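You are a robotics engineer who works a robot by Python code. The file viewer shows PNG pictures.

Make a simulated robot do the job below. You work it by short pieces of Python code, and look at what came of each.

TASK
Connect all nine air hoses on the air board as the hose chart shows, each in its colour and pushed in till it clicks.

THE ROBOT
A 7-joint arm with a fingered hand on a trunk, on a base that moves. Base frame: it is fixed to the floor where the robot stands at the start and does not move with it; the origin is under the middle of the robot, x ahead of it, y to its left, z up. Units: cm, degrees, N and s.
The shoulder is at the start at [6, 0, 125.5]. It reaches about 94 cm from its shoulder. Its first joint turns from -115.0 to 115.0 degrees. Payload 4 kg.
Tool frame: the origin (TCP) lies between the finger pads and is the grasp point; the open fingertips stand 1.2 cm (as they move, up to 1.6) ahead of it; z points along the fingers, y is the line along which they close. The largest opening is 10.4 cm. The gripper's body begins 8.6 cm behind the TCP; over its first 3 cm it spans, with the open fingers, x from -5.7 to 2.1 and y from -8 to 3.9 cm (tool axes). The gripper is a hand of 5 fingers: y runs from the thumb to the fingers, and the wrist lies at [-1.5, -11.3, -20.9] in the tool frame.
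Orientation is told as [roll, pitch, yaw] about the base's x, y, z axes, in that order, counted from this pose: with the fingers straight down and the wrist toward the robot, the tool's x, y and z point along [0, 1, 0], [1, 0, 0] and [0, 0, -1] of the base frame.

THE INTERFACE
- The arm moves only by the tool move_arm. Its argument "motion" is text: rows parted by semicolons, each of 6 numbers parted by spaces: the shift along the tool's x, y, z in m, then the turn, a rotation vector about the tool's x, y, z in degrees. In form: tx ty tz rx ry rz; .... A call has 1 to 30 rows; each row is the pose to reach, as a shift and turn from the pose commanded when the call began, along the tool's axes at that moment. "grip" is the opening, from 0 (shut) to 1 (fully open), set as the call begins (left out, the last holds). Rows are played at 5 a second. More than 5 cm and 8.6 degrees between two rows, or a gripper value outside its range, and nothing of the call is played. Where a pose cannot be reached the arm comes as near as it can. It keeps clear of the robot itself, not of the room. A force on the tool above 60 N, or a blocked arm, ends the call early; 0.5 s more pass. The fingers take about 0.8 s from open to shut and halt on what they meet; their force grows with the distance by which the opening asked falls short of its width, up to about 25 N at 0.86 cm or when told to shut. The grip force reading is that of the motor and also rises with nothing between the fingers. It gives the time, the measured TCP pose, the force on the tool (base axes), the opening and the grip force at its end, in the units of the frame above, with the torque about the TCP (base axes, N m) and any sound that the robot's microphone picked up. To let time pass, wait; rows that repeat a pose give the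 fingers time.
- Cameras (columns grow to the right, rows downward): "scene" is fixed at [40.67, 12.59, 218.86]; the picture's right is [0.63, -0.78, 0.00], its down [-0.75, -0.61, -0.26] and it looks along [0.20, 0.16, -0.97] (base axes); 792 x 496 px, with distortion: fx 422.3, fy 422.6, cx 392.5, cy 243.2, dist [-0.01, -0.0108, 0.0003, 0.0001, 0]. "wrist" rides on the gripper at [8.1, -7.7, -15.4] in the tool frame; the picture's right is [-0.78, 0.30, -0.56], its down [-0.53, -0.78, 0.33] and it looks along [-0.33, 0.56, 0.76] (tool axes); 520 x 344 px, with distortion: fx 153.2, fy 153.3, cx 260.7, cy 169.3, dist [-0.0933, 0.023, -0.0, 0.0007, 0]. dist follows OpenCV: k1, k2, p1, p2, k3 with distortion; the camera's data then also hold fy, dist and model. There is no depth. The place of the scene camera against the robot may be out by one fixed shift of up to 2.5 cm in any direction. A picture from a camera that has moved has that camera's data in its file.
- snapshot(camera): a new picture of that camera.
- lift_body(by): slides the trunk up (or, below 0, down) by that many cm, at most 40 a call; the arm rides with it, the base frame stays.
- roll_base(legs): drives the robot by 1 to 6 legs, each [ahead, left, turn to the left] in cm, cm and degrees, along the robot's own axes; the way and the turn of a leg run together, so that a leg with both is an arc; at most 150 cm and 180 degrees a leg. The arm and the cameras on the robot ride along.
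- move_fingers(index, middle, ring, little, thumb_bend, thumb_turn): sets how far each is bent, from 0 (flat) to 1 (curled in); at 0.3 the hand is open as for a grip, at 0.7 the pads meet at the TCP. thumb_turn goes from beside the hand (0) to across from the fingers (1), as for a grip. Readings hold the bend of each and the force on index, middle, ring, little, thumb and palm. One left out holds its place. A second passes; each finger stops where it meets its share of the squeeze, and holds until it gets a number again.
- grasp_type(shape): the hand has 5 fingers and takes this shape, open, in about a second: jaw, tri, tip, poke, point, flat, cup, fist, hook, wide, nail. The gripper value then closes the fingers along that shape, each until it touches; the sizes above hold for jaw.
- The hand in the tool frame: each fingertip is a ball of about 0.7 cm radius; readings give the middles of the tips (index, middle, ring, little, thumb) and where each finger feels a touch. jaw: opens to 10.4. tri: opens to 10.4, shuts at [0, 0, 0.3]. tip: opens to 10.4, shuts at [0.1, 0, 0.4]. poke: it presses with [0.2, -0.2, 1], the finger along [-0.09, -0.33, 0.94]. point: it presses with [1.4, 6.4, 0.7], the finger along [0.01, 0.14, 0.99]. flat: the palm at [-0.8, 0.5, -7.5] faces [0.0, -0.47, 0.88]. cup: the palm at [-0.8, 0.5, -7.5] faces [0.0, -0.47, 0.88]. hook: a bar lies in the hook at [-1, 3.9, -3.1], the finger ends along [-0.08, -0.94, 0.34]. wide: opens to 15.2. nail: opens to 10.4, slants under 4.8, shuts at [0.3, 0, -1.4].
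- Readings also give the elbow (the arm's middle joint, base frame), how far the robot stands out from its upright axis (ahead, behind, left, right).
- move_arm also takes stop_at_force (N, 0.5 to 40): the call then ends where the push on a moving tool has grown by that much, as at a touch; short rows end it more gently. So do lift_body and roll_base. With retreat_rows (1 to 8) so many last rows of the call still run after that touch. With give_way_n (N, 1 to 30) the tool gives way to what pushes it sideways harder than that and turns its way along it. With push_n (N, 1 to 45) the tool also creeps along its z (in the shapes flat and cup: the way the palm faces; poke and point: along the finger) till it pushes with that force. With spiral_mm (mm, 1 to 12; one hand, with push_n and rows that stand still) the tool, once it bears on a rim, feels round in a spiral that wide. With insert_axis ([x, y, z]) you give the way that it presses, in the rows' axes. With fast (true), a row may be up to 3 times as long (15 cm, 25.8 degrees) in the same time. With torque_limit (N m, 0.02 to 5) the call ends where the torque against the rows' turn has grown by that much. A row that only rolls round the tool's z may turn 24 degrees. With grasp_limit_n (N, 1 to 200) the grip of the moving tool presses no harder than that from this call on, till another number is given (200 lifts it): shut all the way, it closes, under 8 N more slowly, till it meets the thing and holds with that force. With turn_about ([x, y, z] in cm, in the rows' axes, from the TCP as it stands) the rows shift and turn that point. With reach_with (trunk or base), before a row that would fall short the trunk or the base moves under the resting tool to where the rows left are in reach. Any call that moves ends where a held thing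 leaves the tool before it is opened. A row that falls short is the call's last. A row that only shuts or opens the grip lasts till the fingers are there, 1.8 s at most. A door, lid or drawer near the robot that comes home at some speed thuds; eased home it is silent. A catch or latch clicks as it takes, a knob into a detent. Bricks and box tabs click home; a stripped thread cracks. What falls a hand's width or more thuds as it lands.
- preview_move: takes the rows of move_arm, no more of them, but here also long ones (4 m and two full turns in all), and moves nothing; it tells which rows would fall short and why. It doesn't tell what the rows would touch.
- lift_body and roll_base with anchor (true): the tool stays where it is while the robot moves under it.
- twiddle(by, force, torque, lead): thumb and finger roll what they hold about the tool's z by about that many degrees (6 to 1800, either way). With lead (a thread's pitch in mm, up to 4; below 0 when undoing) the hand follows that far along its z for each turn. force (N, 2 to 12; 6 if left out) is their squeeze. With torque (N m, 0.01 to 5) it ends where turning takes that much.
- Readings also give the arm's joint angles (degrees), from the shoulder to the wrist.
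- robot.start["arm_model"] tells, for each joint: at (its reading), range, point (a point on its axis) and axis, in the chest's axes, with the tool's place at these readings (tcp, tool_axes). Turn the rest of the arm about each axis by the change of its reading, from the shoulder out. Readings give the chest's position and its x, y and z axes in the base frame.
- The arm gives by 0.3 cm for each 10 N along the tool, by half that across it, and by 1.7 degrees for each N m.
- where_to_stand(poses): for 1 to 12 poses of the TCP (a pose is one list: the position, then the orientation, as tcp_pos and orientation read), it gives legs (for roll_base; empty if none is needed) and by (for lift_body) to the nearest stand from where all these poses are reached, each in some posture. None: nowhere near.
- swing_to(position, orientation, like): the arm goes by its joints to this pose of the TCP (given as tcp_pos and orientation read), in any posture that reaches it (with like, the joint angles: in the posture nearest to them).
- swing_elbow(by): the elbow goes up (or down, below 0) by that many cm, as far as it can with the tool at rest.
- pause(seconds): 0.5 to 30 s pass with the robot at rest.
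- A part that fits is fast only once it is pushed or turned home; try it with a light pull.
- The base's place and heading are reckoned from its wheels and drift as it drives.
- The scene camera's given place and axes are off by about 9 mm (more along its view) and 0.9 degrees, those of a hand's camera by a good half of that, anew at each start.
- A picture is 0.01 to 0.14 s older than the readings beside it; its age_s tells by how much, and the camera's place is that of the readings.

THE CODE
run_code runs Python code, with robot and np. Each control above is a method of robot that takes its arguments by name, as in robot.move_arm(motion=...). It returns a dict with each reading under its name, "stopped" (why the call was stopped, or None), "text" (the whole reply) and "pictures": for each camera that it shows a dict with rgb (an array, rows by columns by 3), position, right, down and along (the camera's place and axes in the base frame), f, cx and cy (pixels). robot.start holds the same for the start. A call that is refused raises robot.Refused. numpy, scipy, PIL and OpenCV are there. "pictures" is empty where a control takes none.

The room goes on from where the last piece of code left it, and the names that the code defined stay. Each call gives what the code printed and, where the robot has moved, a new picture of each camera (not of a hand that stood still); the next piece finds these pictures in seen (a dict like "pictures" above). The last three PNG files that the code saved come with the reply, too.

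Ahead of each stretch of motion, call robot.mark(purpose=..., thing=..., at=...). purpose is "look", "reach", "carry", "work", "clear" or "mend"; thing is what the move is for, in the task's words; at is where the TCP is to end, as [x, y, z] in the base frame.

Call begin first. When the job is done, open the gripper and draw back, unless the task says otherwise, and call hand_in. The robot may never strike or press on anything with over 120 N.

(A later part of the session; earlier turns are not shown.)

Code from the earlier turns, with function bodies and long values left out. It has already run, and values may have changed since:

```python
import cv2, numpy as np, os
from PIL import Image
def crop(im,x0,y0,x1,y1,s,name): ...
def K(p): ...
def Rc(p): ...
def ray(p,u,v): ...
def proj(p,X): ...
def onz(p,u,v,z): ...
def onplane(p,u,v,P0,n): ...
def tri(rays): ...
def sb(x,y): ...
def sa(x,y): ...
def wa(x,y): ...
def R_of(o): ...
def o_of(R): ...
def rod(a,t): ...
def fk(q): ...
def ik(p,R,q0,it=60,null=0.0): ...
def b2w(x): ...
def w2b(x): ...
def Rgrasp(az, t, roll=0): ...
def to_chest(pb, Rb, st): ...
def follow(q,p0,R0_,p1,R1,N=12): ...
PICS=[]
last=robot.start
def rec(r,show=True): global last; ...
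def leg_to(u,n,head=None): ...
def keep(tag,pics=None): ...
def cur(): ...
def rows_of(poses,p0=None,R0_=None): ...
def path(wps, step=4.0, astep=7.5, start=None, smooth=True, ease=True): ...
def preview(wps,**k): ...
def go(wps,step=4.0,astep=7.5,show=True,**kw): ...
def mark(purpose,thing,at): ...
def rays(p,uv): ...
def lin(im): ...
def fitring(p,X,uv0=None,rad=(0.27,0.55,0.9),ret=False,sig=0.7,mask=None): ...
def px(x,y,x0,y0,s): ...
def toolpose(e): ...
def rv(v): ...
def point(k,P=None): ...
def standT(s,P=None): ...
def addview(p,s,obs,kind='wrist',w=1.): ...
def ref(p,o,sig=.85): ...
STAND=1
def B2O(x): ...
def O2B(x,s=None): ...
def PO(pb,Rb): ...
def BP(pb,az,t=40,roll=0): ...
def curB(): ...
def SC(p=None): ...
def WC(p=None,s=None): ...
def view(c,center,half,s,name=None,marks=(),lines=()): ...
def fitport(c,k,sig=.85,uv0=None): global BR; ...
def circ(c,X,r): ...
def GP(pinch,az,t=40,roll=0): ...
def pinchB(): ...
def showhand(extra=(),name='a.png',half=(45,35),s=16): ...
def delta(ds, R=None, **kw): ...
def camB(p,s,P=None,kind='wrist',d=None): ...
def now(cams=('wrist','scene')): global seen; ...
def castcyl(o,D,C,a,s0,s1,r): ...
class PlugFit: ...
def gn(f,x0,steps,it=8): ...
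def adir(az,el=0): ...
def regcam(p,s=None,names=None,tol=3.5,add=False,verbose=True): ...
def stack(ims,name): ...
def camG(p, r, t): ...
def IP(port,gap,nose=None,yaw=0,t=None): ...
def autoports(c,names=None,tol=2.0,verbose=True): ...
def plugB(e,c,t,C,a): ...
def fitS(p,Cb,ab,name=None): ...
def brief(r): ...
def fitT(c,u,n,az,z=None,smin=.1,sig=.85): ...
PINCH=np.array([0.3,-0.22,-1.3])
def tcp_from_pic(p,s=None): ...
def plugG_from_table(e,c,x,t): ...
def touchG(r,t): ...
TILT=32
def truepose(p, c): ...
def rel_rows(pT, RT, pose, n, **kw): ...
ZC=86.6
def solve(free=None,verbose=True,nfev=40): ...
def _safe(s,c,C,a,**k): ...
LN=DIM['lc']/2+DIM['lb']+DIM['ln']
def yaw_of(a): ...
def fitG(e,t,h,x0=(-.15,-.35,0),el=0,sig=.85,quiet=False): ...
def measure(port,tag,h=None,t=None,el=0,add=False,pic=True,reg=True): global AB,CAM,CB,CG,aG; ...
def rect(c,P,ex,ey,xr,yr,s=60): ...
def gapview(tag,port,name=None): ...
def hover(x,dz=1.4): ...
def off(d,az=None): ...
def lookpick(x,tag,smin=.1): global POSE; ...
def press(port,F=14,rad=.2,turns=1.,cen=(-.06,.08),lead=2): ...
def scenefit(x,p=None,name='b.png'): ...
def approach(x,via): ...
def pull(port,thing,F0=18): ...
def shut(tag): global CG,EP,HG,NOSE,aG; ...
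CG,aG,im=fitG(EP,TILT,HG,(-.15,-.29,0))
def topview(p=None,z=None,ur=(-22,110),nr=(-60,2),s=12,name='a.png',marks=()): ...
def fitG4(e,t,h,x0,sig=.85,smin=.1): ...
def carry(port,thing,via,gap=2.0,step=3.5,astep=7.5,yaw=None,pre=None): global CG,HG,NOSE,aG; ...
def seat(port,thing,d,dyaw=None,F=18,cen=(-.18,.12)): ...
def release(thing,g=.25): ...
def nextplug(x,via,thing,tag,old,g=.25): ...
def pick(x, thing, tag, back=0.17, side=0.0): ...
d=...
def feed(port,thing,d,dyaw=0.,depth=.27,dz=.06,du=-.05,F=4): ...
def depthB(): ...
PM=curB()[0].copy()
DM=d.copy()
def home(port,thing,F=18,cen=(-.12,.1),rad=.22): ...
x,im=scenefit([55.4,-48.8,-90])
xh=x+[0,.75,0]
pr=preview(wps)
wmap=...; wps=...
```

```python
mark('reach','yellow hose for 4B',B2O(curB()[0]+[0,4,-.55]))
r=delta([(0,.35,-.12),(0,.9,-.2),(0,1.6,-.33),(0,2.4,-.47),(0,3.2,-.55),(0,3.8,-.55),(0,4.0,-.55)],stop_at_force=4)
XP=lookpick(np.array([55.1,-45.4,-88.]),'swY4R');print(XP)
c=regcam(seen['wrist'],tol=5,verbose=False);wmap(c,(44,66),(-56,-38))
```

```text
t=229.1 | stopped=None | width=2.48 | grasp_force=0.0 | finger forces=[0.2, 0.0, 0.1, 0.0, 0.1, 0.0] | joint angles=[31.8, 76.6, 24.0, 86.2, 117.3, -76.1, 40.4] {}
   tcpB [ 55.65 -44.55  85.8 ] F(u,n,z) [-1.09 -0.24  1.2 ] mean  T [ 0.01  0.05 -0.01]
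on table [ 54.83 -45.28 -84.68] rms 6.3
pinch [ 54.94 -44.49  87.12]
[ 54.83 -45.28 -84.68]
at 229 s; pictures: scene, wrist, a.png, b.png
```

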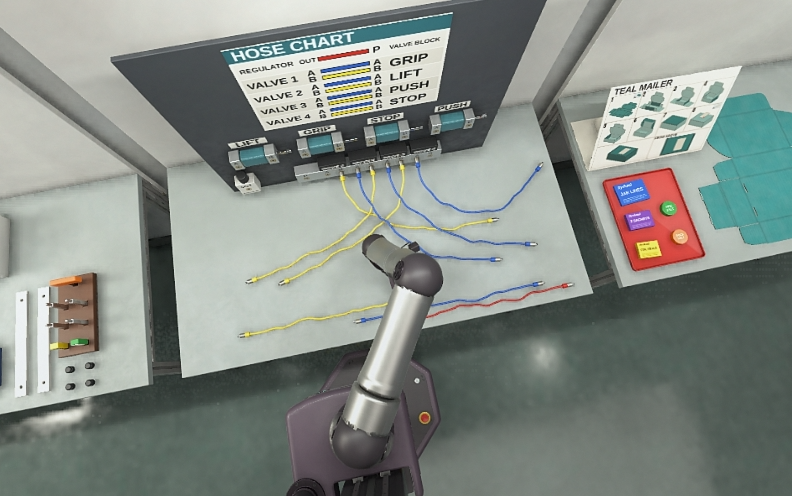

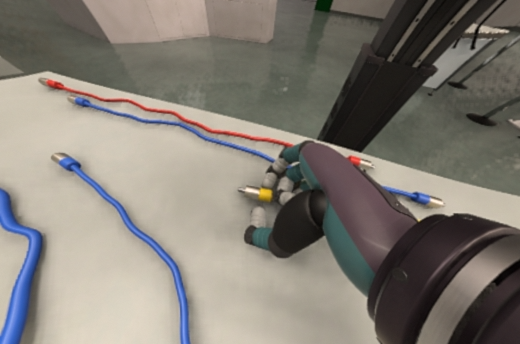

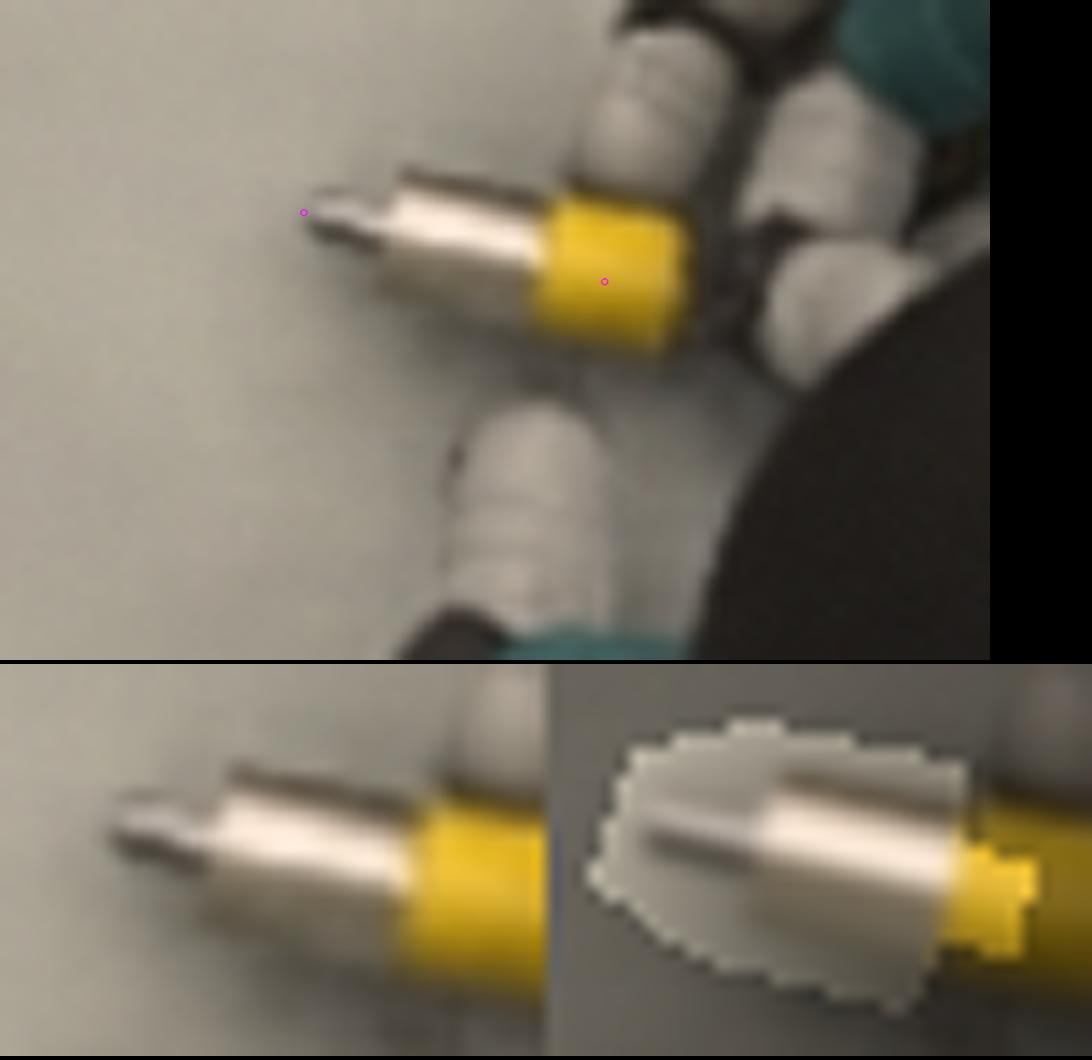

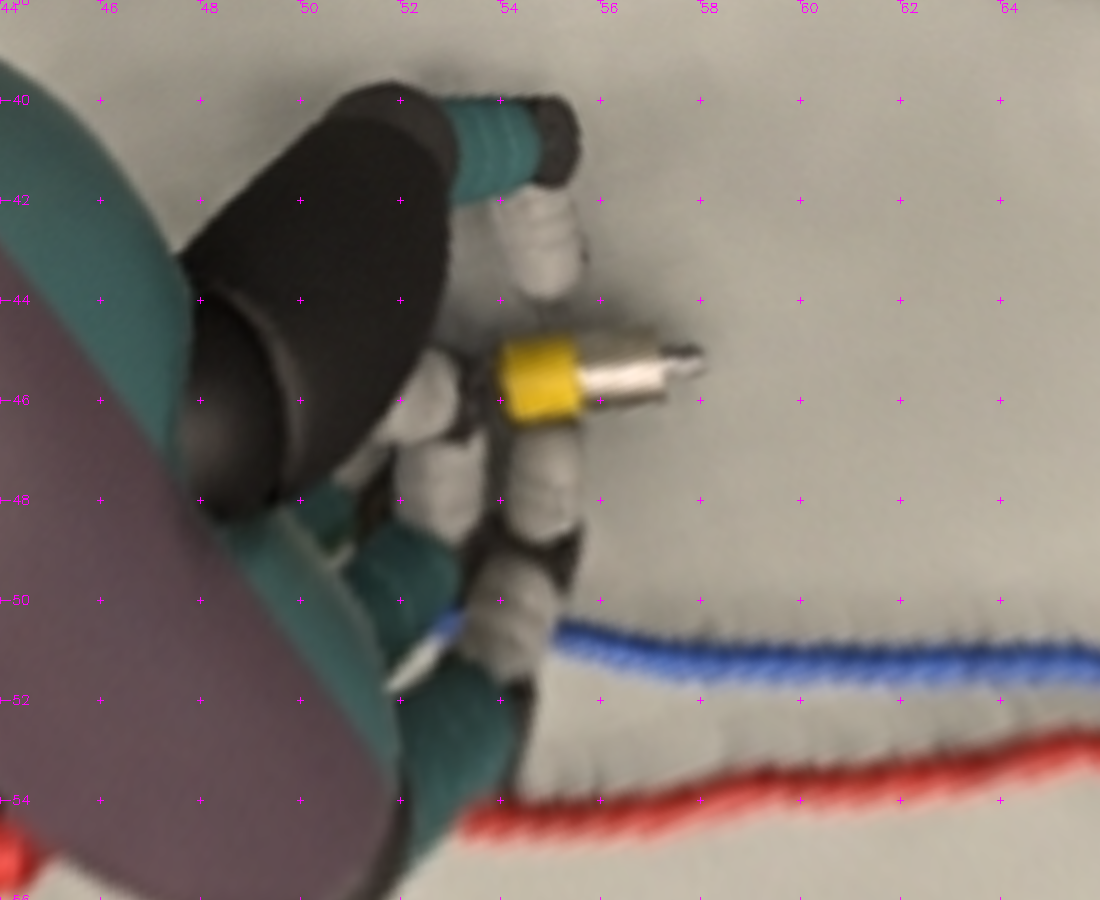

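```python
def repick(x,thing,tag,back=.17,side=0.,lift=.3):
    a=adir(x[2]);rt=np.array([a[1],-a[0],0])
    R=Rgrasp(x[2],TILT);pT=np.array([x[0],x[1],ZC+.17])-back*a+side*rt-R@PINCH
    d=rel_rows(pT,R,POSE,1)[0];print('corr',d)
    lat=d.copy();lat[2]=0;up=np.array([0,0,1.,0,0,0])
    mark('reach',thing,B2O(pT))
    delta([lat*.4+up*lift,lat*.9+up*lift,lat+up*(d[2]*.4)],show=False)
    r=delta([(0,0,d[2]*.4),(0,0,d[2]*.6),(0,0,d[2]*.6)],push_n=3,axis=(0,0,-1))
    if curB()[0][2]>85.6: print('CHECK height');return False
    return shut(tag)
if repick(XP,'yellow hose for 4B','gripY4R',lift=.2):
    d=carry('4B','yellow hose for 4B',[BP((61,-30,94.5),-50,TILT),BP((66,-18,94.2),-10,TILT)])
    print(d)
```

```text
corr [-0.26 -0.78 -0.35 -0.33 -0.    4.84]
t=230.9 | stopped=None | width=2.48 | grasp_force=0.4 | finger forces=[0.6, 0.0, 0.0, 0.0, 1.9, 0.0] | joint angles=[31.1, 76.0, 23.1, 90.0, 113.8, -73.5, 41.0] {'touch': [[-0.35, 2.3, -0.82], None, None, None, [-0.2, -2.11, -0.79]]}
   tcpB [ 55.46 -45.26  85.43] F(u,n,z) [ 0.13 -0.16  2.5 ] mean  T [ 0.01  0.06 -0.01]
t=232.1 | stopped=None | width=1.31 | grasp_force=2.4 | finger forces=[1.5, 0.0, 0.1, 0.1, 1.5, 0.0] | joint angles=[31.1, 76.2, 23.1, 89.9, 113.8, -73.5, 41.0] {'touch': [[0.26, 0.81, -1.48], None, None, None, [0.15, -0.69, -1.55]]}
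   tcpB [ 55.41 -45.23  85.37] F(u,n,z) [-0.28  0.67  1.5 ] mean [-0.08 -0.03  1.63] T [0.   0.   0.02]
touchG [ 0.06 -0.63  1.39] [0.32, 1.27, -1.49] [0.3, -1.31, -1.59]
h 1.2299999999999756 1.296713157422384
in hand C [-0.1  -0.34  1.3 ] yaw -1.9 nose [0.01 2.88 1.3 ] rms 7.7
15 every row is in reach
fingertips at the last pose, as now bent (base frame): [[94.4, 37.4, 93.9], [91.3, 36.0, 96.7], [89.9, 34.8, 96.4], [89.1, 33.8, 96.2], [92.3, 39.0, 94.0]]
t=236.0 | stopped=None | width=0.9 | grasp_force=10.1 | finger forces=[11.8, 0.0, 0.0, 0.1, 11.3, 0.0] | joint angles=[32.5, 80.0, 22.6, 53.1, 82.6, -33.9, -35.6] {'touch': [[0.41, 0.69, -1.29], None, None, None, [0.26, -0.59, -1.44]]}
   tcpB [66.48 -9.54 92.43] F(u,n,z) [ 0.02 -0.5  -0.1 ] mean  T [-0.01  0.   -0.04]
   miss [ 0.02 -0.05 -0.28] 0.29
touchG [ 0.05 -0.44  1.34]
4B [ 0.47 -0.62] 6.9 ok; 
   reg d [-0.06  0.02 -0.02  0.01  0.04  0.02] rms 0.01 1
in hand C [-0.1  -0.27  1.32] yaw -2.9 nose [0.07 2.95 1.32] rms 8.4
nose [66.44 -6.58 93.64] yaw -2.1 pitch -0.2 port-nose [-0.16  1.98  0.26]
[-0.16  1.98  0.26]
at 236 s; pictures: scene, wrist, b.png, a.png
```

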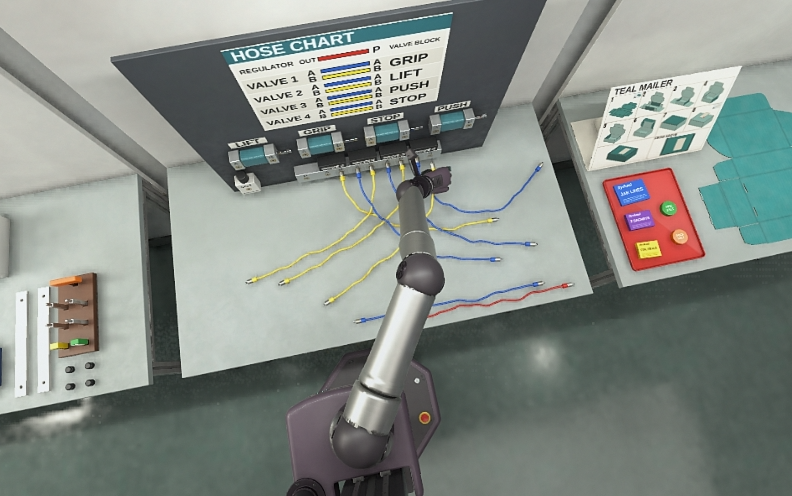

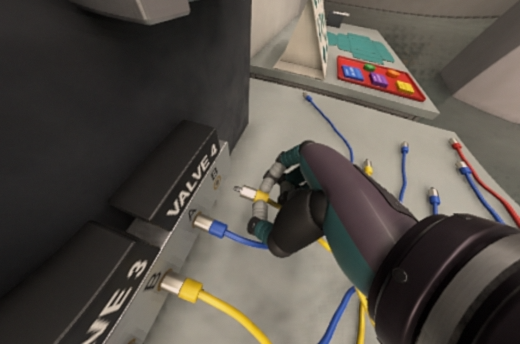

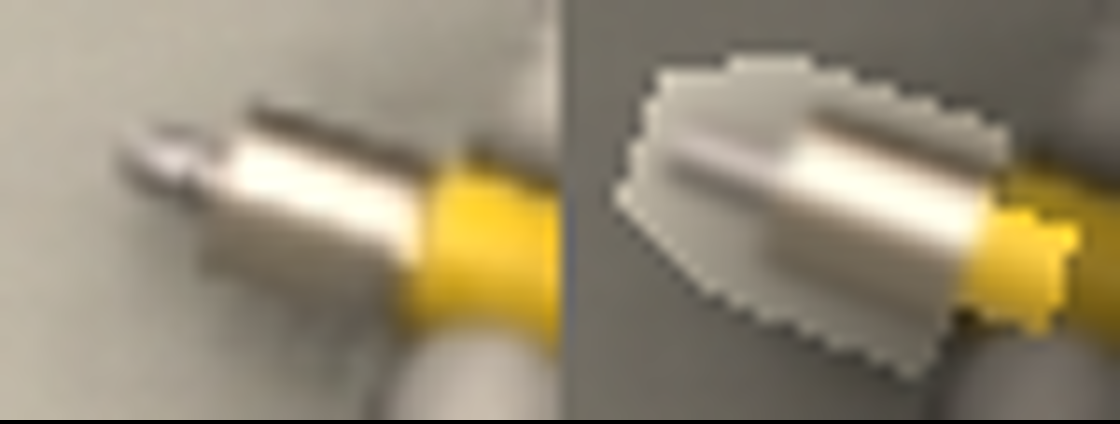

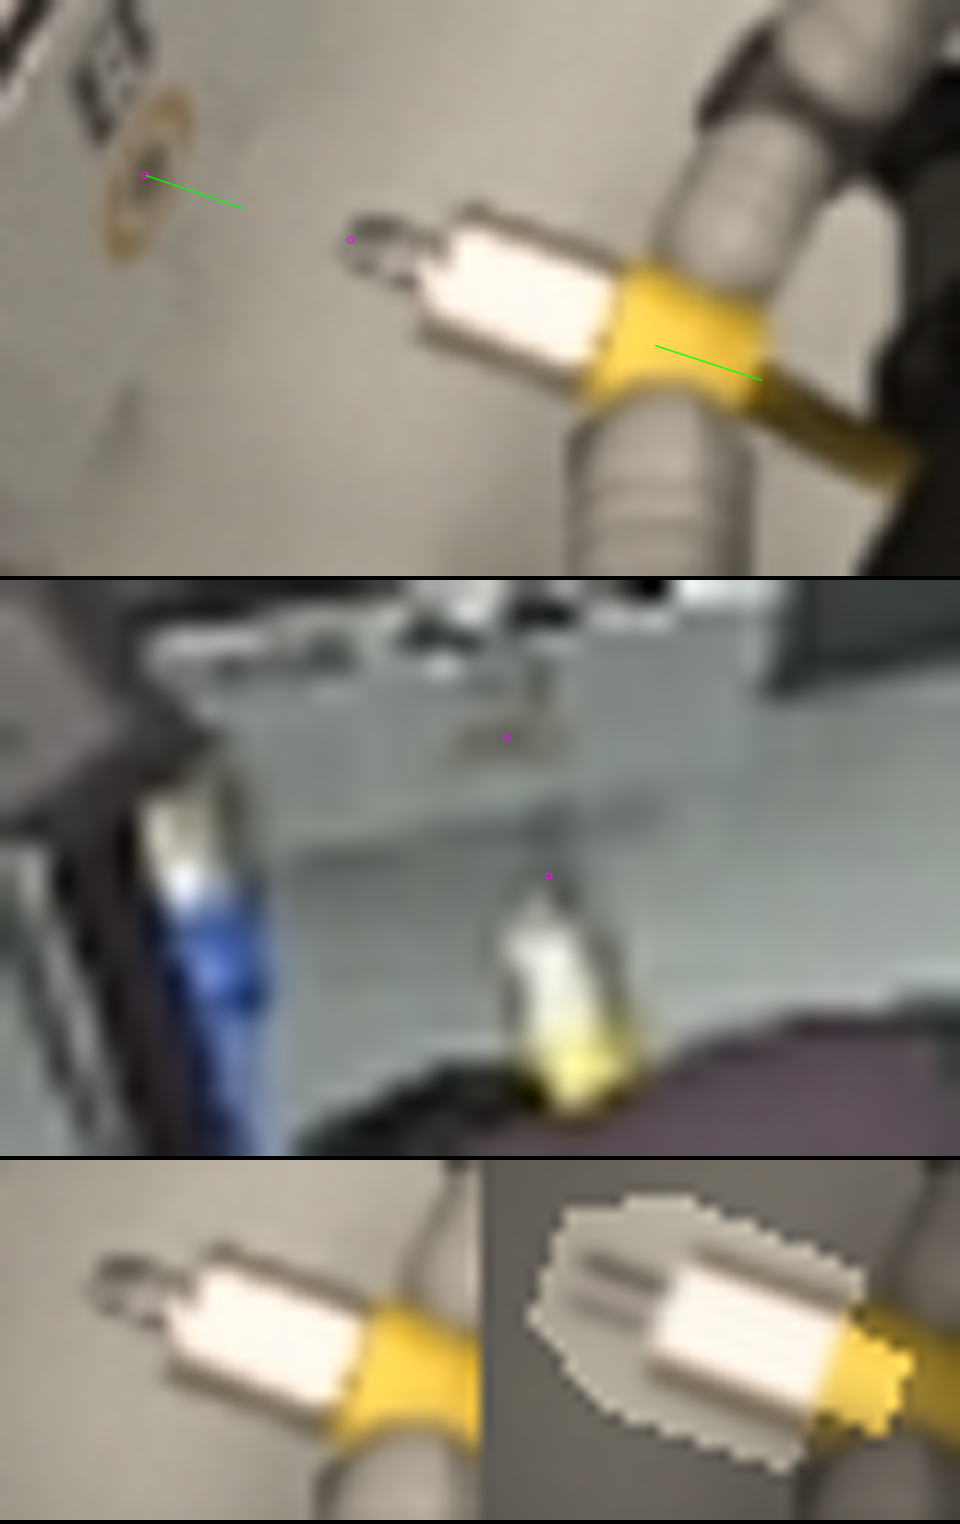

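```python
def seat2(port,thing,d,dz=.04,du=-.05,ky=.7,**kw):
    global PM,DM
    PM=curB()[0].copy();DM=d.copy()
    r=feed(port,thing,d,dyaw=-ky*yaw_of(AB),dz=dz,du=du,depth=.3)
    Fn=-(standT(STAND)[0]@np.array(r['contact_force']))[1]
    dep=depthB();print('depth',round(dep,2),'Fn',round(Fn,1),'net',round(dep-.03*max(Fn,0),2))
    if dep-.03*max(Fn,0)<.14:
        now();keep('fed'+port);gapview('fed'+port,port,'a.png');print('CHECK entry');return False
    return home(port,thing,**kw)
print(seat2('4B','yellow hose for 4B',d,dz=0.))
```

```text
t=237.9 | stopped=None | width=0.91 | grasp_force=19.9 | finger forces=[11.8, 0.1, 0.0, 0.1, 11.4, 0.0] | joint angles=[31.7, 83.0, 25.1, 46.2, 86.5, -34.1, -43.9] {'touch': [[0.4, 0.69, -1.07], None, None, None, [0.3, -0.64, -1.29]]}
   tcpB [66.4  -7.32 92.6 ] F(u,n,z) [ 0.68 -2.92 -0.9 ] mean  T [ 0.02 -0.02 -0.02]
depth 0.23 Fn 2.9 net 0.15
t=240.6 | stopped=None | width=0.97 | grasp_force=24.8 | finger forces=[23.8, 0.0, 0.0, 0.0, 24.5, 0.1] | joint angles=[30.9, 85.3, 26.8, 41.3, 88.8, -35.3, -48.3] {'touch': [[0.39, 0.68, -1.09], None, None, None, [0.21, -0.64, -1.3]], 'heard': 'snap'}
   tcpB [66.54 -6.29 92.76] F(u,n,z) [  1.73 -12.35  -0.5 ] mean  T [0.11 0.   0.01]
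[0.28, 1.06, -1.42] [0.04, -1.14, -1.57]
t=241.8 | stopped=None | width=0.84 | grasp_force=24.9 | finger forces=[22.6, 0.0, 0.1, 0.0, 24.5, 0.0] | joint angles=[31.4, 83.8, 25.9, 44.4, 87.3, -34.4, -45.7] {'touch': [[0.55, 0.8, -1.1], None, None, None, [0.4, -0.64, -1.27]]}
   tcpB [66.14 -6.56 92.76] F(u,n,z) [ 2.86  4.74 -0.8 ] mean  T [-0.13  0.02  0.  ]
PULL 4.741942663169741
True
at 242 s; pictures: scene, wrist, a.png, c.png
```

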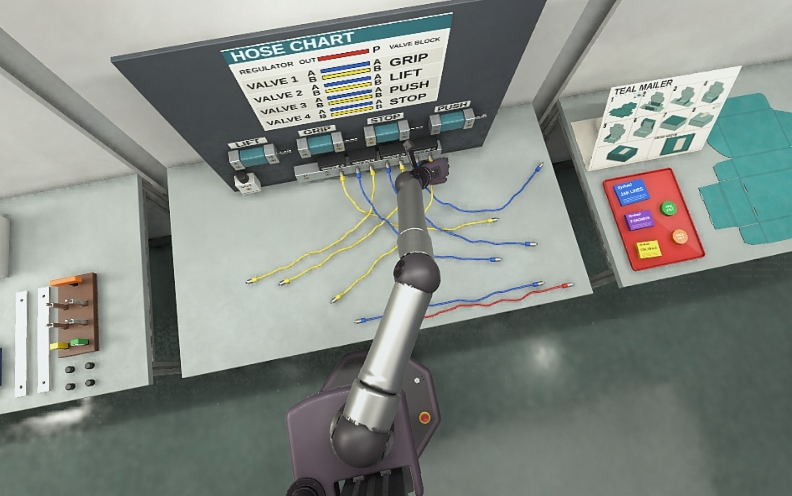

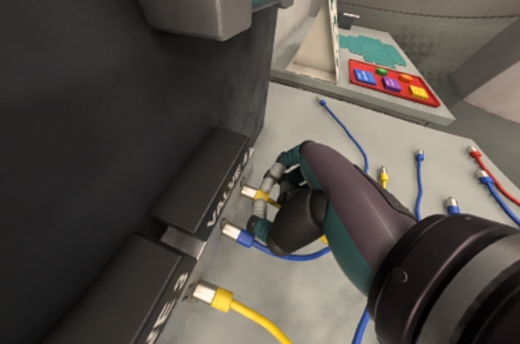

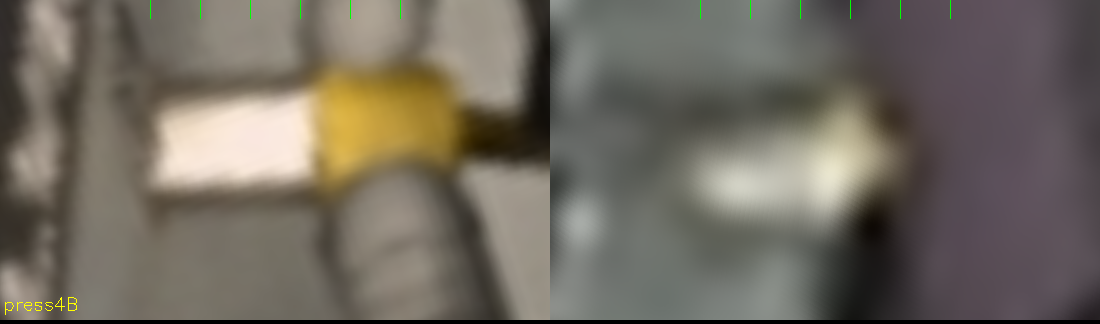

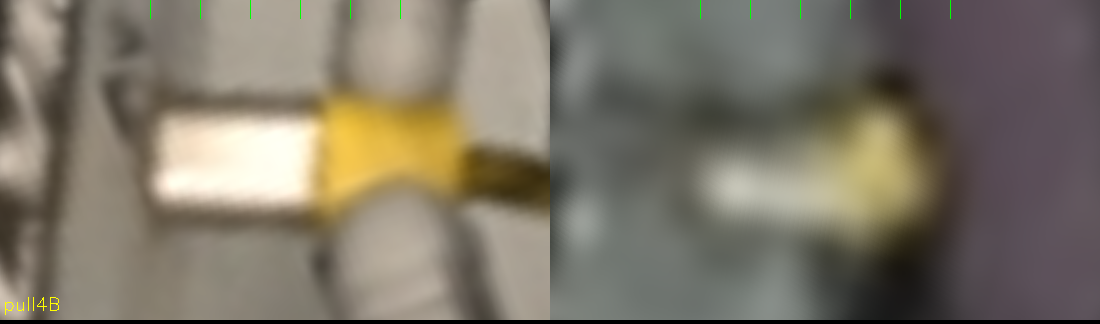

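```python
x,im=scenefit([35.3,-51.5,90])
topview(name='c.png')
for xx,via in ((x,[GP((50,-33,97),50,TILT)]),(np.array([44.3,-54.5,90]),[GP((54,-35,97),50,TILT)])):
    pr=preview(approach(xx,via))
print(last['text'])
```

```text
scene fit [ 35.27 -51.51  89.37] rms 9.8
17 every row is in reach
fingertips at the last pose, as now bent (base frame): [[43.9, 26.3, 87.9], [45.4, 23.1, 91.0], [46.8, 21.8, 90.8], [47.7, 21.0, 90.5], [42.5, 24.7, 88.0]]
16 every row is in reach
fingertips at the last pose, as now bent (base frame): [[49.0, 18.3, 87.9], [50.6, 15.1, 91.0], [52.0, 13.9, 90.8], [52.9, 13.0, 90.5], [47.6, 16.7, 88.0]]
t: 241.8
tcp_pos: [95.35, 41.12, 92.76]
orientation: [31.6, -0.1, -36.3]
contact_force: [5.2, 1.9, -0.8]
ft_torque: [-0.09, 0.1, 0.0]
width: 0.84
grasp_force: 24.9
shape: nail
bend: [0.74, 1.0, 1.0, 1.0, 0.5, 1.0]
finger forces: [22.6, 0.0, 0.1, 0.0, 24.5, 0.0]
fingertips: [[0.31, 1.24, -1.41], [-0.86, -0.3, -5.8], [-2.55, -0.4, -6.52], [-3.71, -0.51, -7.05], [0.36, -1.02, -1.51]]
touch: [[0.55, 0.8, -1.1], -, -, -, [0.4, -0.64, -1.27]]
joint angles: [31.4, 83.8, 25.9, 44.4, 87.3, -34.4, -45.7]
elbow: [56.82, 18.56, 128.88]
joints allow a turn about the tool's z of: [30.0, -60.0]
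trunk travel left (down, up): [-83.2, 15.8]
robot x, y, heading: [20.22, 1.86, 51.2]
stands out: [78.4, 27.6, 27.6, 39.6]
chest position: [20.5, 2.12, 125.33]
chest axes: [[0.6272, 0.7788, -0.003], [-0.7788, 0.6273, 0.0008], [0.0025, 0.0018, 1.0]]
at 242 s; pictures: scene, wrist, c.png
```

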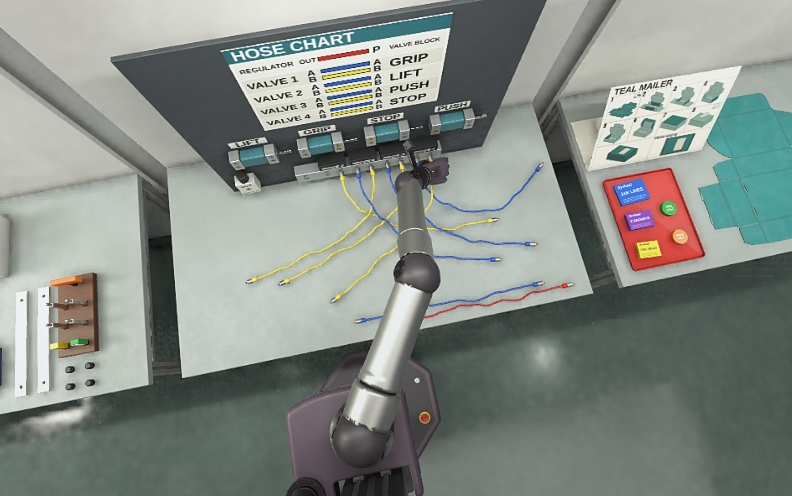

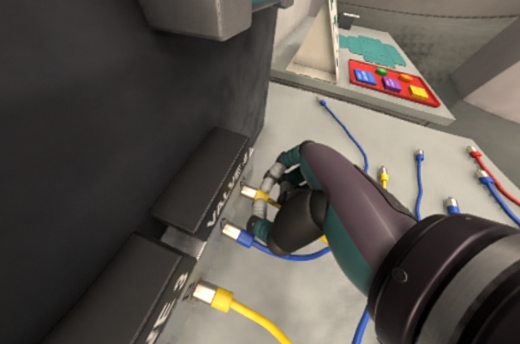

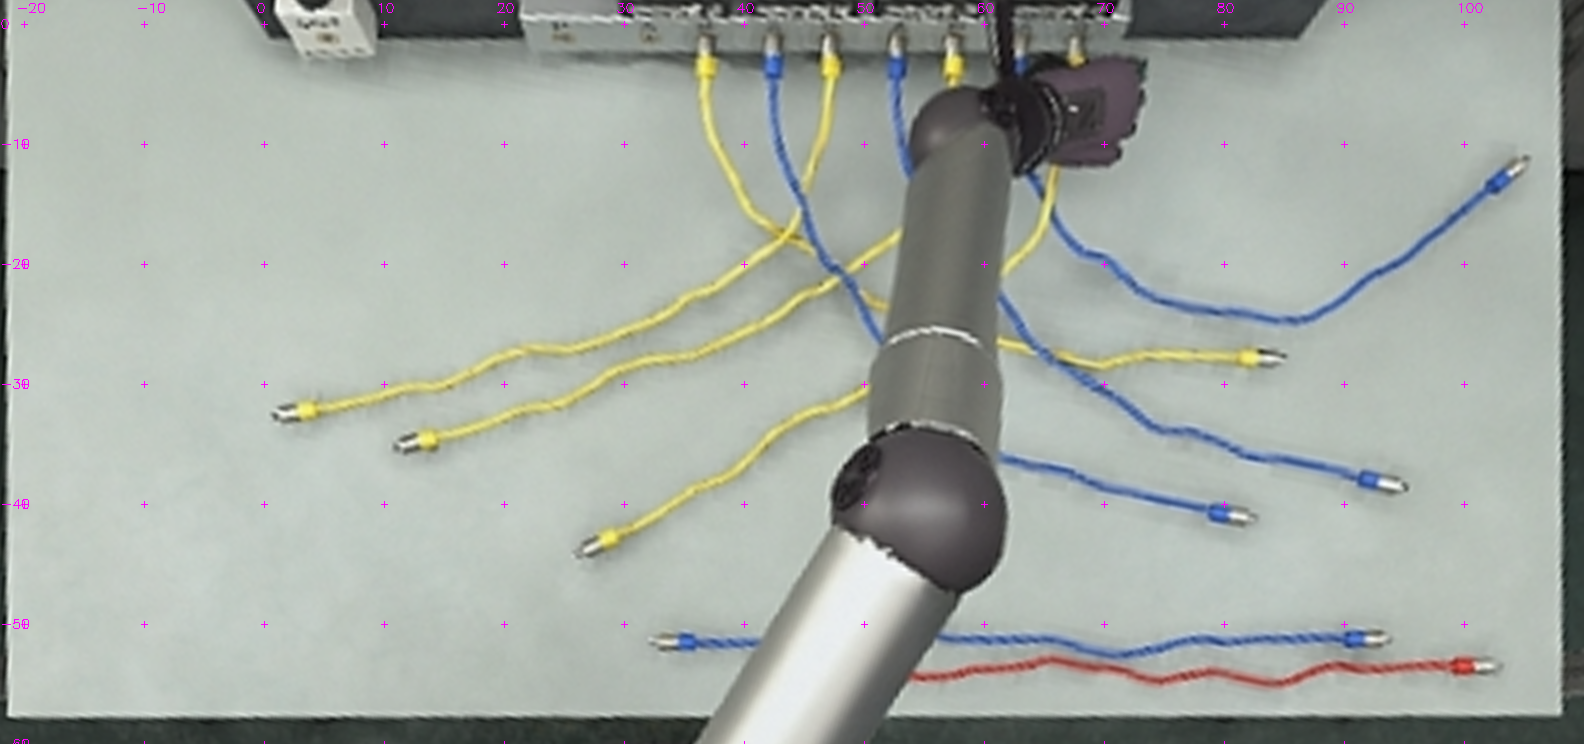

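```python
def okp(wps):
    ps=path(wps)
    if len(ps)>30: ps=[ps[int(i)] for i in np.linspace(0,len(ps)-1,30)]
    t=robot.preview_move(motion=rows_of(ps))['text']
    return 'OK' if 'every row is in reach' in t else t[:330].replace('\n',' | ')
for nm,xx in [('redR',(45,-44,-125)),('redR',(50,-47,-110)),('B4R',(72,-44.5,-110)),('B3R',(79.5,-41,-100)),('B2R',(92,-38,-100)),('Y1R',(82,-28,-90)),('B1R',(102.7,-13,-50)),('Y4L',(29,-43,120)),('Y3L',(13.6,-34.6,105)),('Y2L',(3,-32.3,95))]:
    print(nm,xx,okp([off((0,-6,5)),GP(((xx[0]+66)/2,(xx[1]-12)/2,97),xx[2]/2,TILT),GP((xx[0],xx[1],ZC),xx[2],TILT)]))
for p in ['OUT','P','LA','LB','GA','GB','SA','SB','PA','PB']:
    print(p,okp([off((0,-8,5)),IP(p,6),IP(p,-1.3)]))
```

```text
redR (45, -44, -125) OK
redR (50, -47, -110) OK
B4R (72, -44.5, -110) OK
B3R (79.5, -41, -100) OK
B2R (92, -38, -100) would fall short: row 14, 15, 16, 17 (row 14: joint 4 at its end (1 is at the shoulder); short by 0.8 cm and 2.0 degrees; no clear posture reaches the last pose from here; it does with the base 7.1 cm ahead and -7.1 to the left and the trunk moved by -15.0; with reach_with the robot looks for a place from which the rows are in r
Y1R (82, -28, -90) would fall short: row 13, 14, 15 (row 13: joint 4 at its end (1 is at the shoulder); short by 2.5 cm and 8.0 degrees; no clear posture reaches the last pose from here; it does with the base 10.0 cm ahead and 0.0 to the left and the trunk moved by -15.0; it does with the tool turned by [20.0, -16.0, 16.0] degrees about the base a
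B1R (102.7, -13, -50) would fall short: row 7, 8, 9, 10, 11, 12, 13 (row 7: joint 4 at its end (1 is at the shoulder); short by 1.0 cm and 1.0 degrees; no clear posture reaches the last pose from here; it does with the base 21.2 cm ahead and -21.2 to the left; with reach_with the robot looks for a place from which the rows are in reach) | fingertips at
Y4L (29, -43, 120) OK
Y3L (13.6, -34.6, 105) OK
Y2L (3, -32.3, 95) OK
OUT would fall short: row 20 (row 20: joint 4 at its end (1 is at the shoulder); short by 1.0 cm and 0.0 degrees; the last pose is in reach with the trunk moved by -5.0 cm; with reach_with the robot looks for a place from which the rows are in reach) | fingertips at the last pose, as now bent (base frame): [[50.4, 76.7, 94.1], [47.2, 
P OK
LA OK
LB OK
GA OK
GB OK
SA OK
SB OK
PA OK
PB OK
at 242 s; pictures: scene, wrist
```

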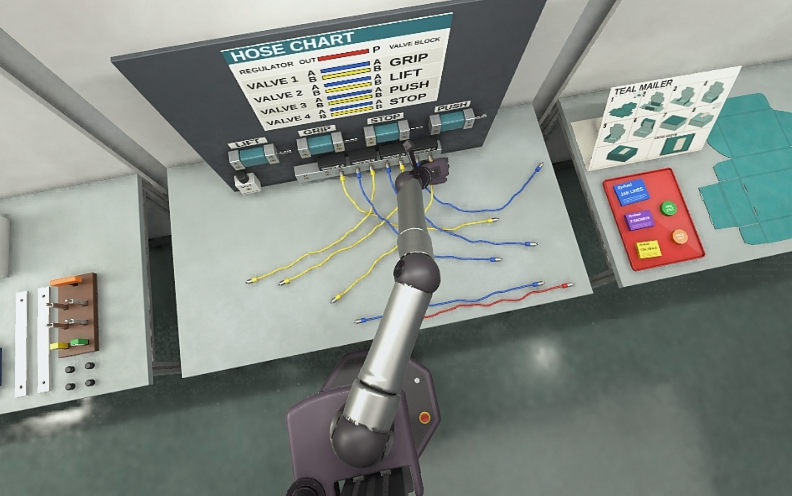

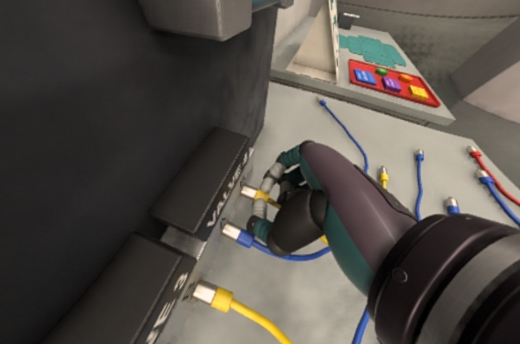

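```python
XP=nextplug(np.array([35.3,-51.5,90]),[GP((50,-33,97),50,TILT)],'blue hose for 1A','hovB4L','yellow hose in 4B',g=.23)
print(XP)
```

```text
17 every row is in reach
fingertips at the last pose, as now bent (base frame): [[43.9, 26.3, 87.9], [45.5, 23.1, 91.0], [46.9, 21.9, 90.8], [47.8, 21.0, 90.5], [42.5, 24.6, 88.0]]
t=247.8 | stopped=None | width=2.7 | grasp_force=0.1 | finger forces=[0.0, 0.0, 0.0, 0.0, 0.1, 0.0] | joint angles=[87.3, 84.6, 33.0, 128.6, -42.1, -14.9, -27.6] {}
   tcpB [ 34.56 -51.34  86.58] F(u,n,z) [ 0.88 -0.45  0.3 ] mean  T [ 0.01  0.02 -0.01]
   miss [-0.3  -0.07 -0.16] 0.41
on table [ 35.28 -51.51  88.63] rms 9.5
pinch [ 35.02 -51.46  87.68]
[ 35.28 -51.51  88.63]
at 248 s; pictures: scene, wrist, a.png
```

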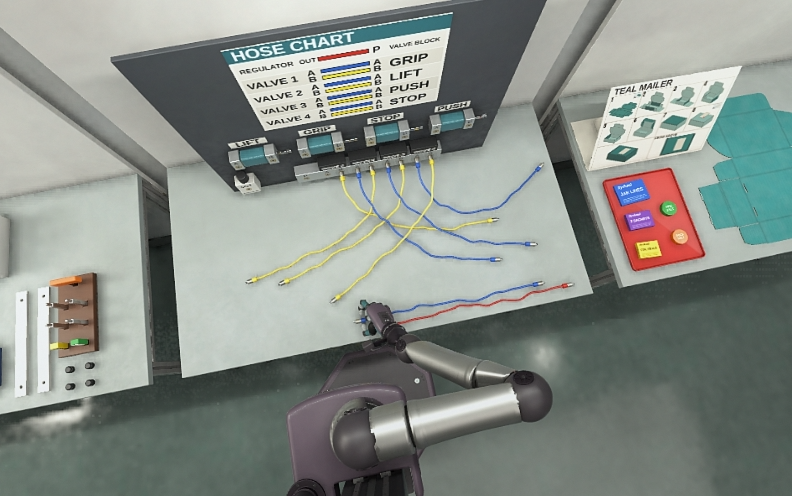

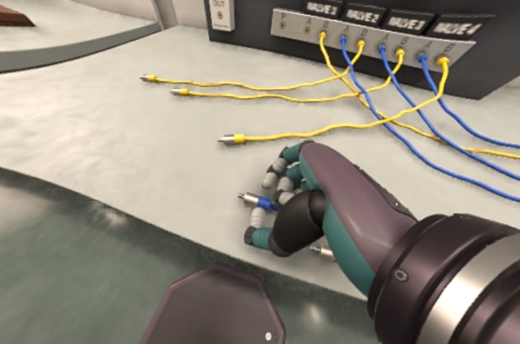

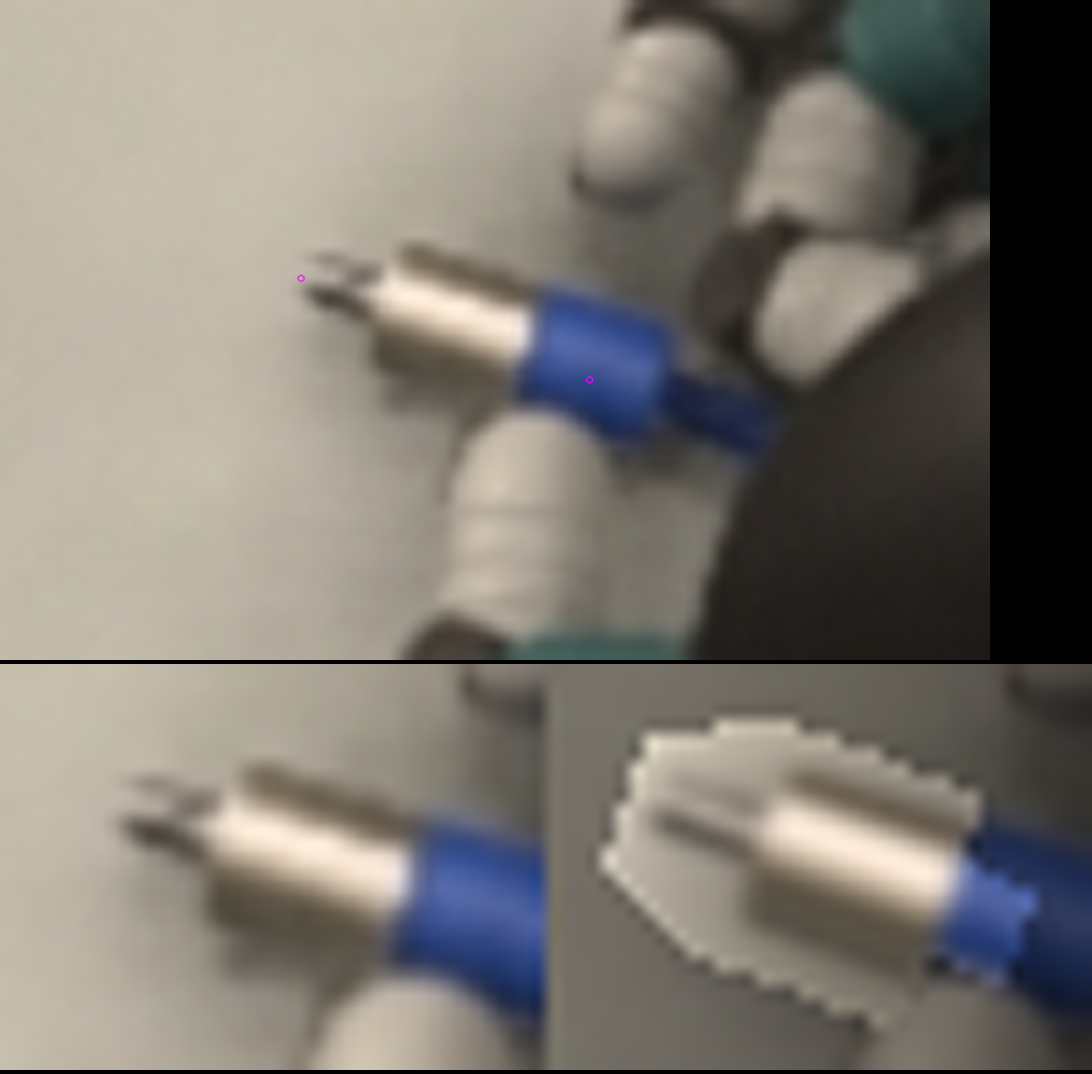

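```python
if pick(XP,'blue hose for 1A','gripB4L'):
    d=carry('1A','blue hose for 1A',[BP((28,-40,100),62,TILT),BP((27.5,-25,100),30,TILT),BP((31.5,-16.5,95),6,TILT)])
    print(d)
```

```text
corr [ 0.43 -0.04 -0.91 -0.11  0.38 -1.66]
t=249.7 | stopped=None | width=2.12 | grasp_force=0.1 | finger forces=[1.5, 0.0, 0.4, 0.1, 2.8, 0.1] | joint angles=[88.5, 87.0, 32.1, 127.1, -43.2, -15.3, -27.8] {'touch': [[-0.3, 1.98, -0.85], None, [-3.36, 2.33, -2.84], None, [-0.22, -1.74, -0.77]]}
   tcpB [ 34.88 -51.33  85.36] F(u,n,z) [-0.28  0.03  5.8 ] mean [-0.02 -0.07  3.93] T [-0.01 -0.07  0.02]
t=251.0 | stopped=None | width=0.91 | grasp_force=7.1 | finger forces=[7.2, 0.0, 0.1, 0.1, 6.1, 0.0] | joint angles=[88.5, 86.9, 32.1, 127.2, -43.1, -15.4, -27.8] {'touch': [[0.25, 0.7, -1.34], None, None, None, [0.31, -0.84, -1.38]]}
   tcpB [ 34.83 -51.36  85.43] F(u,n,z) [0.09 0.84 2.1 ] mean [ 0.56 -0.44  3.32] T [ 0.03 -0.03  0.  ]
touchG [-0.07 -0.48  1.3 ] [0.29, 0.95, -1.42] [0.31, -1.38, -1.67]
h 1.1699999999999733 1.220861402379005
in hand C [-0.22 -0.38  1.22] yaw 1.6 nose [-0.3   2.85  1.22] rms 8.8
17 every row is in reach
fingertips at the last pose, as now bent (base frame): [[68.2, 58.7, 93.8], [65.2, 57.1, 96.8], [63.9, 55.8, 96.5], [63.0, 55.0, 96.4], [66.3, 60.1, 94.0]]
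t=256.9 | stopped=None | width=0.58 | grasp_force=11.9 | finger forces=[10.0, 0.0, 0.1, 0.0, 10.1, 0.0] | joint angles=[15.2, 85.6, 52.3, 64.0, 63.6, -73.8, -16.4] {'touch': [[0.25, 0.44, -1.3], None, None, None, [0.4, -0.8, -1.29]]}
   tcpB [33.11 -9.4  92.56] F(u,n,z) [-0.83  0.87 -0.4 ] mean  T [0.01 0.01 0.  ]
   miss [ 0.23  0.06 -0.15] 0.25
touchG [-0.18 -0.41  1.27]
P [ 1.17 -2.82] 4.9 ok; 1A [ 0.52 -1.9 ] 7.2 ok; 
   reg d [-0.22 -0.03  0.02 -0.01  0.12 -0.08] rms 0.05 2
in hand C [-0.22 -0.4   1.25] yaw -2.0 nose [-0.11  2.82  1.25] rms 12.4
nose [32.86 -6.66 93.78] yaw -2.8 pitch -0.1 port-nose [-0.16  2.06  0.11]
[-0.16  2.06  0.11]
at 257 s; pictures: scene, wrist, b.png, a.png
```

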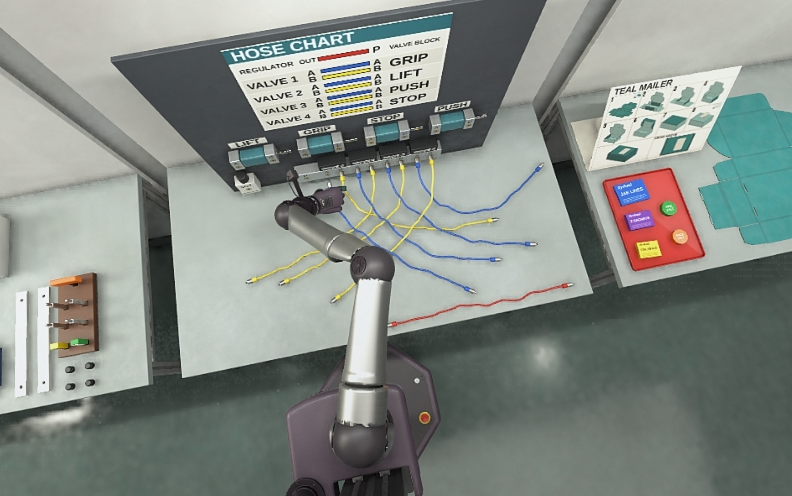

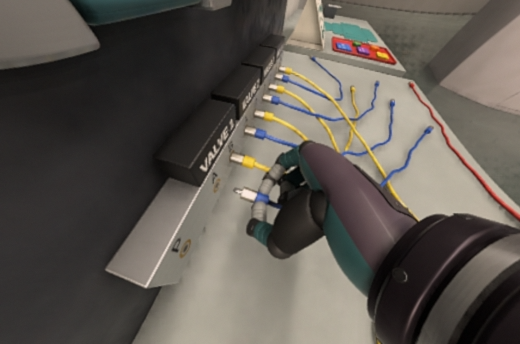

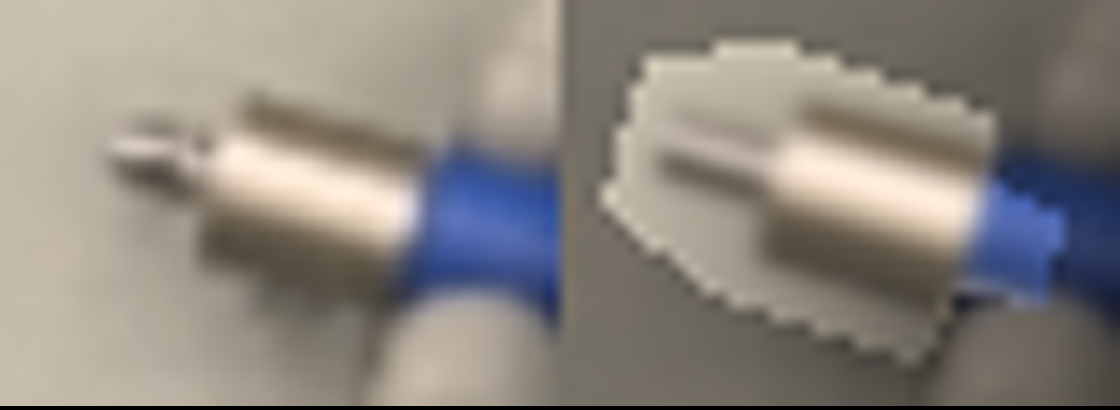

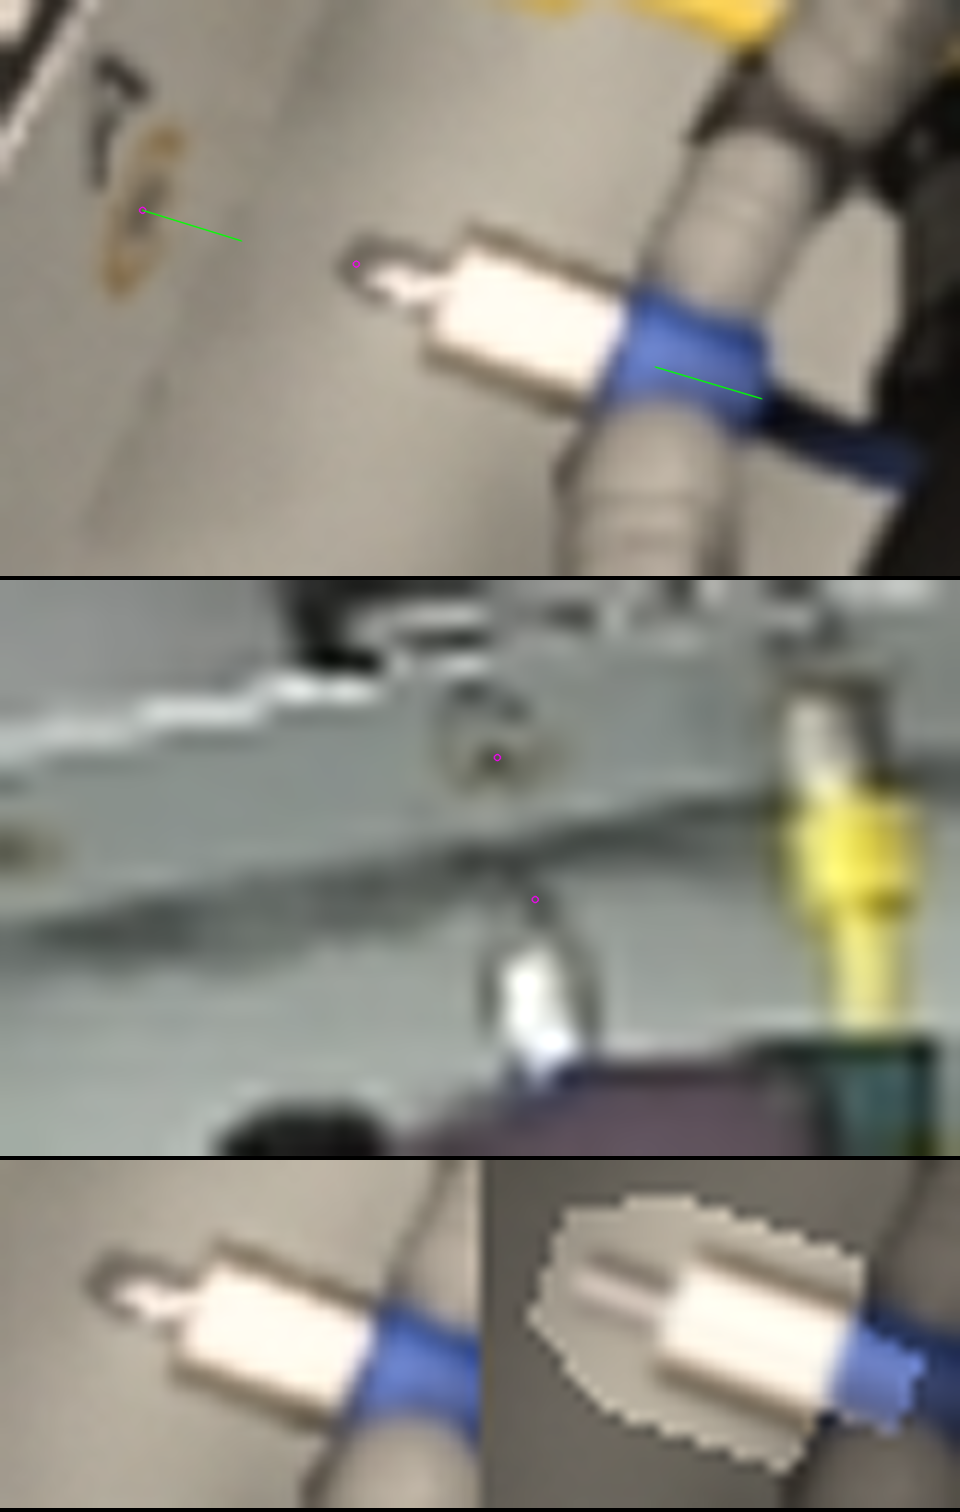

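```python
def edgecurve(e,C,a,t=None):
    # picture of the plug, straightened, in the hand's frame
    c=camG(e['pics']['wrist'],e['r'],TILT);ey=np.cross(a,c['position']-C);ey/=np.linalg.norm(ey);ey*=np.sign(ey[0])
    return rect(c,C,-a,ey,(-3.6,1.2),(-1.,1.),100).copy()
ims=[]
for e in PICS:
    if e['tag'] in('gripY3R','pre3B','gripB2L','pre3A','gripB3L','pre2A','gripB3Lb','fed2A','gripY4R','pre4B','gripB4L','pre1A','back2A','pull2A'):
        x,sd,rms=fitG4(e,TILT,1.22,(-.18,-.28,-1 if e['tag']!='back2A' else -10,0))
        print(e['tag'],x,round(rms,1))
        im=edgecurve(e,np.array([x[0],x[1],1.22]),adir(x[2]));cv2.putText(im,e['tag'],(3,15),0,.5,(255,255,0),1);ims.append(im)
while len(ims)%3: ims.append(ims[0]*0)
Image.fromarray(np.vstack([np.hstack(ims[i:i+3]) for i in range(0,len(ims),3)])).save('a.png')
```

```text
gripY3R [-0.16 -0.29 -1.94 -5.47] 7.8
pre3B [-0.15 -0.26 -3.76 -6.3 ] 8.5
gripB2L [-0.2  -0.33 -1.21 -3.29] 7.9
pre3A [-0.15 -0.29  0.27  1.49] 8.2
gripB3L [-0.22 -0.29 -2.43 -5.35] 8.6
pre2A [-0.21 -0.3  -1.89  0.16] 11.0
back2A [ -0.39  -0.63 -12.08  -3.09] 17.1
gripB3Lb [-0.15 -0.22 -2.75 -2.81] 6.4
pre2A [-0.2  -0.25 -1.31 -5.29] 7.6
fed2A [-0.24 -0.28 -3.32 -7.48] 9.2
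pull2A [ -0.24  -0.7   -4.41 -12.08] 13.0
gripY4R [-0.05 -0.35 -3.48 -4.66] 7.2
pre4B [-0.28 -0.27 -5.54 -2.81] 11.3
gripB4L [-0.2  -0.4  -0.4  -5.24] 8.7
pre1A [ -0.19  -0.47  -5.52 -10.7 ] 12.1
at 257 s; pictures: a.png
```

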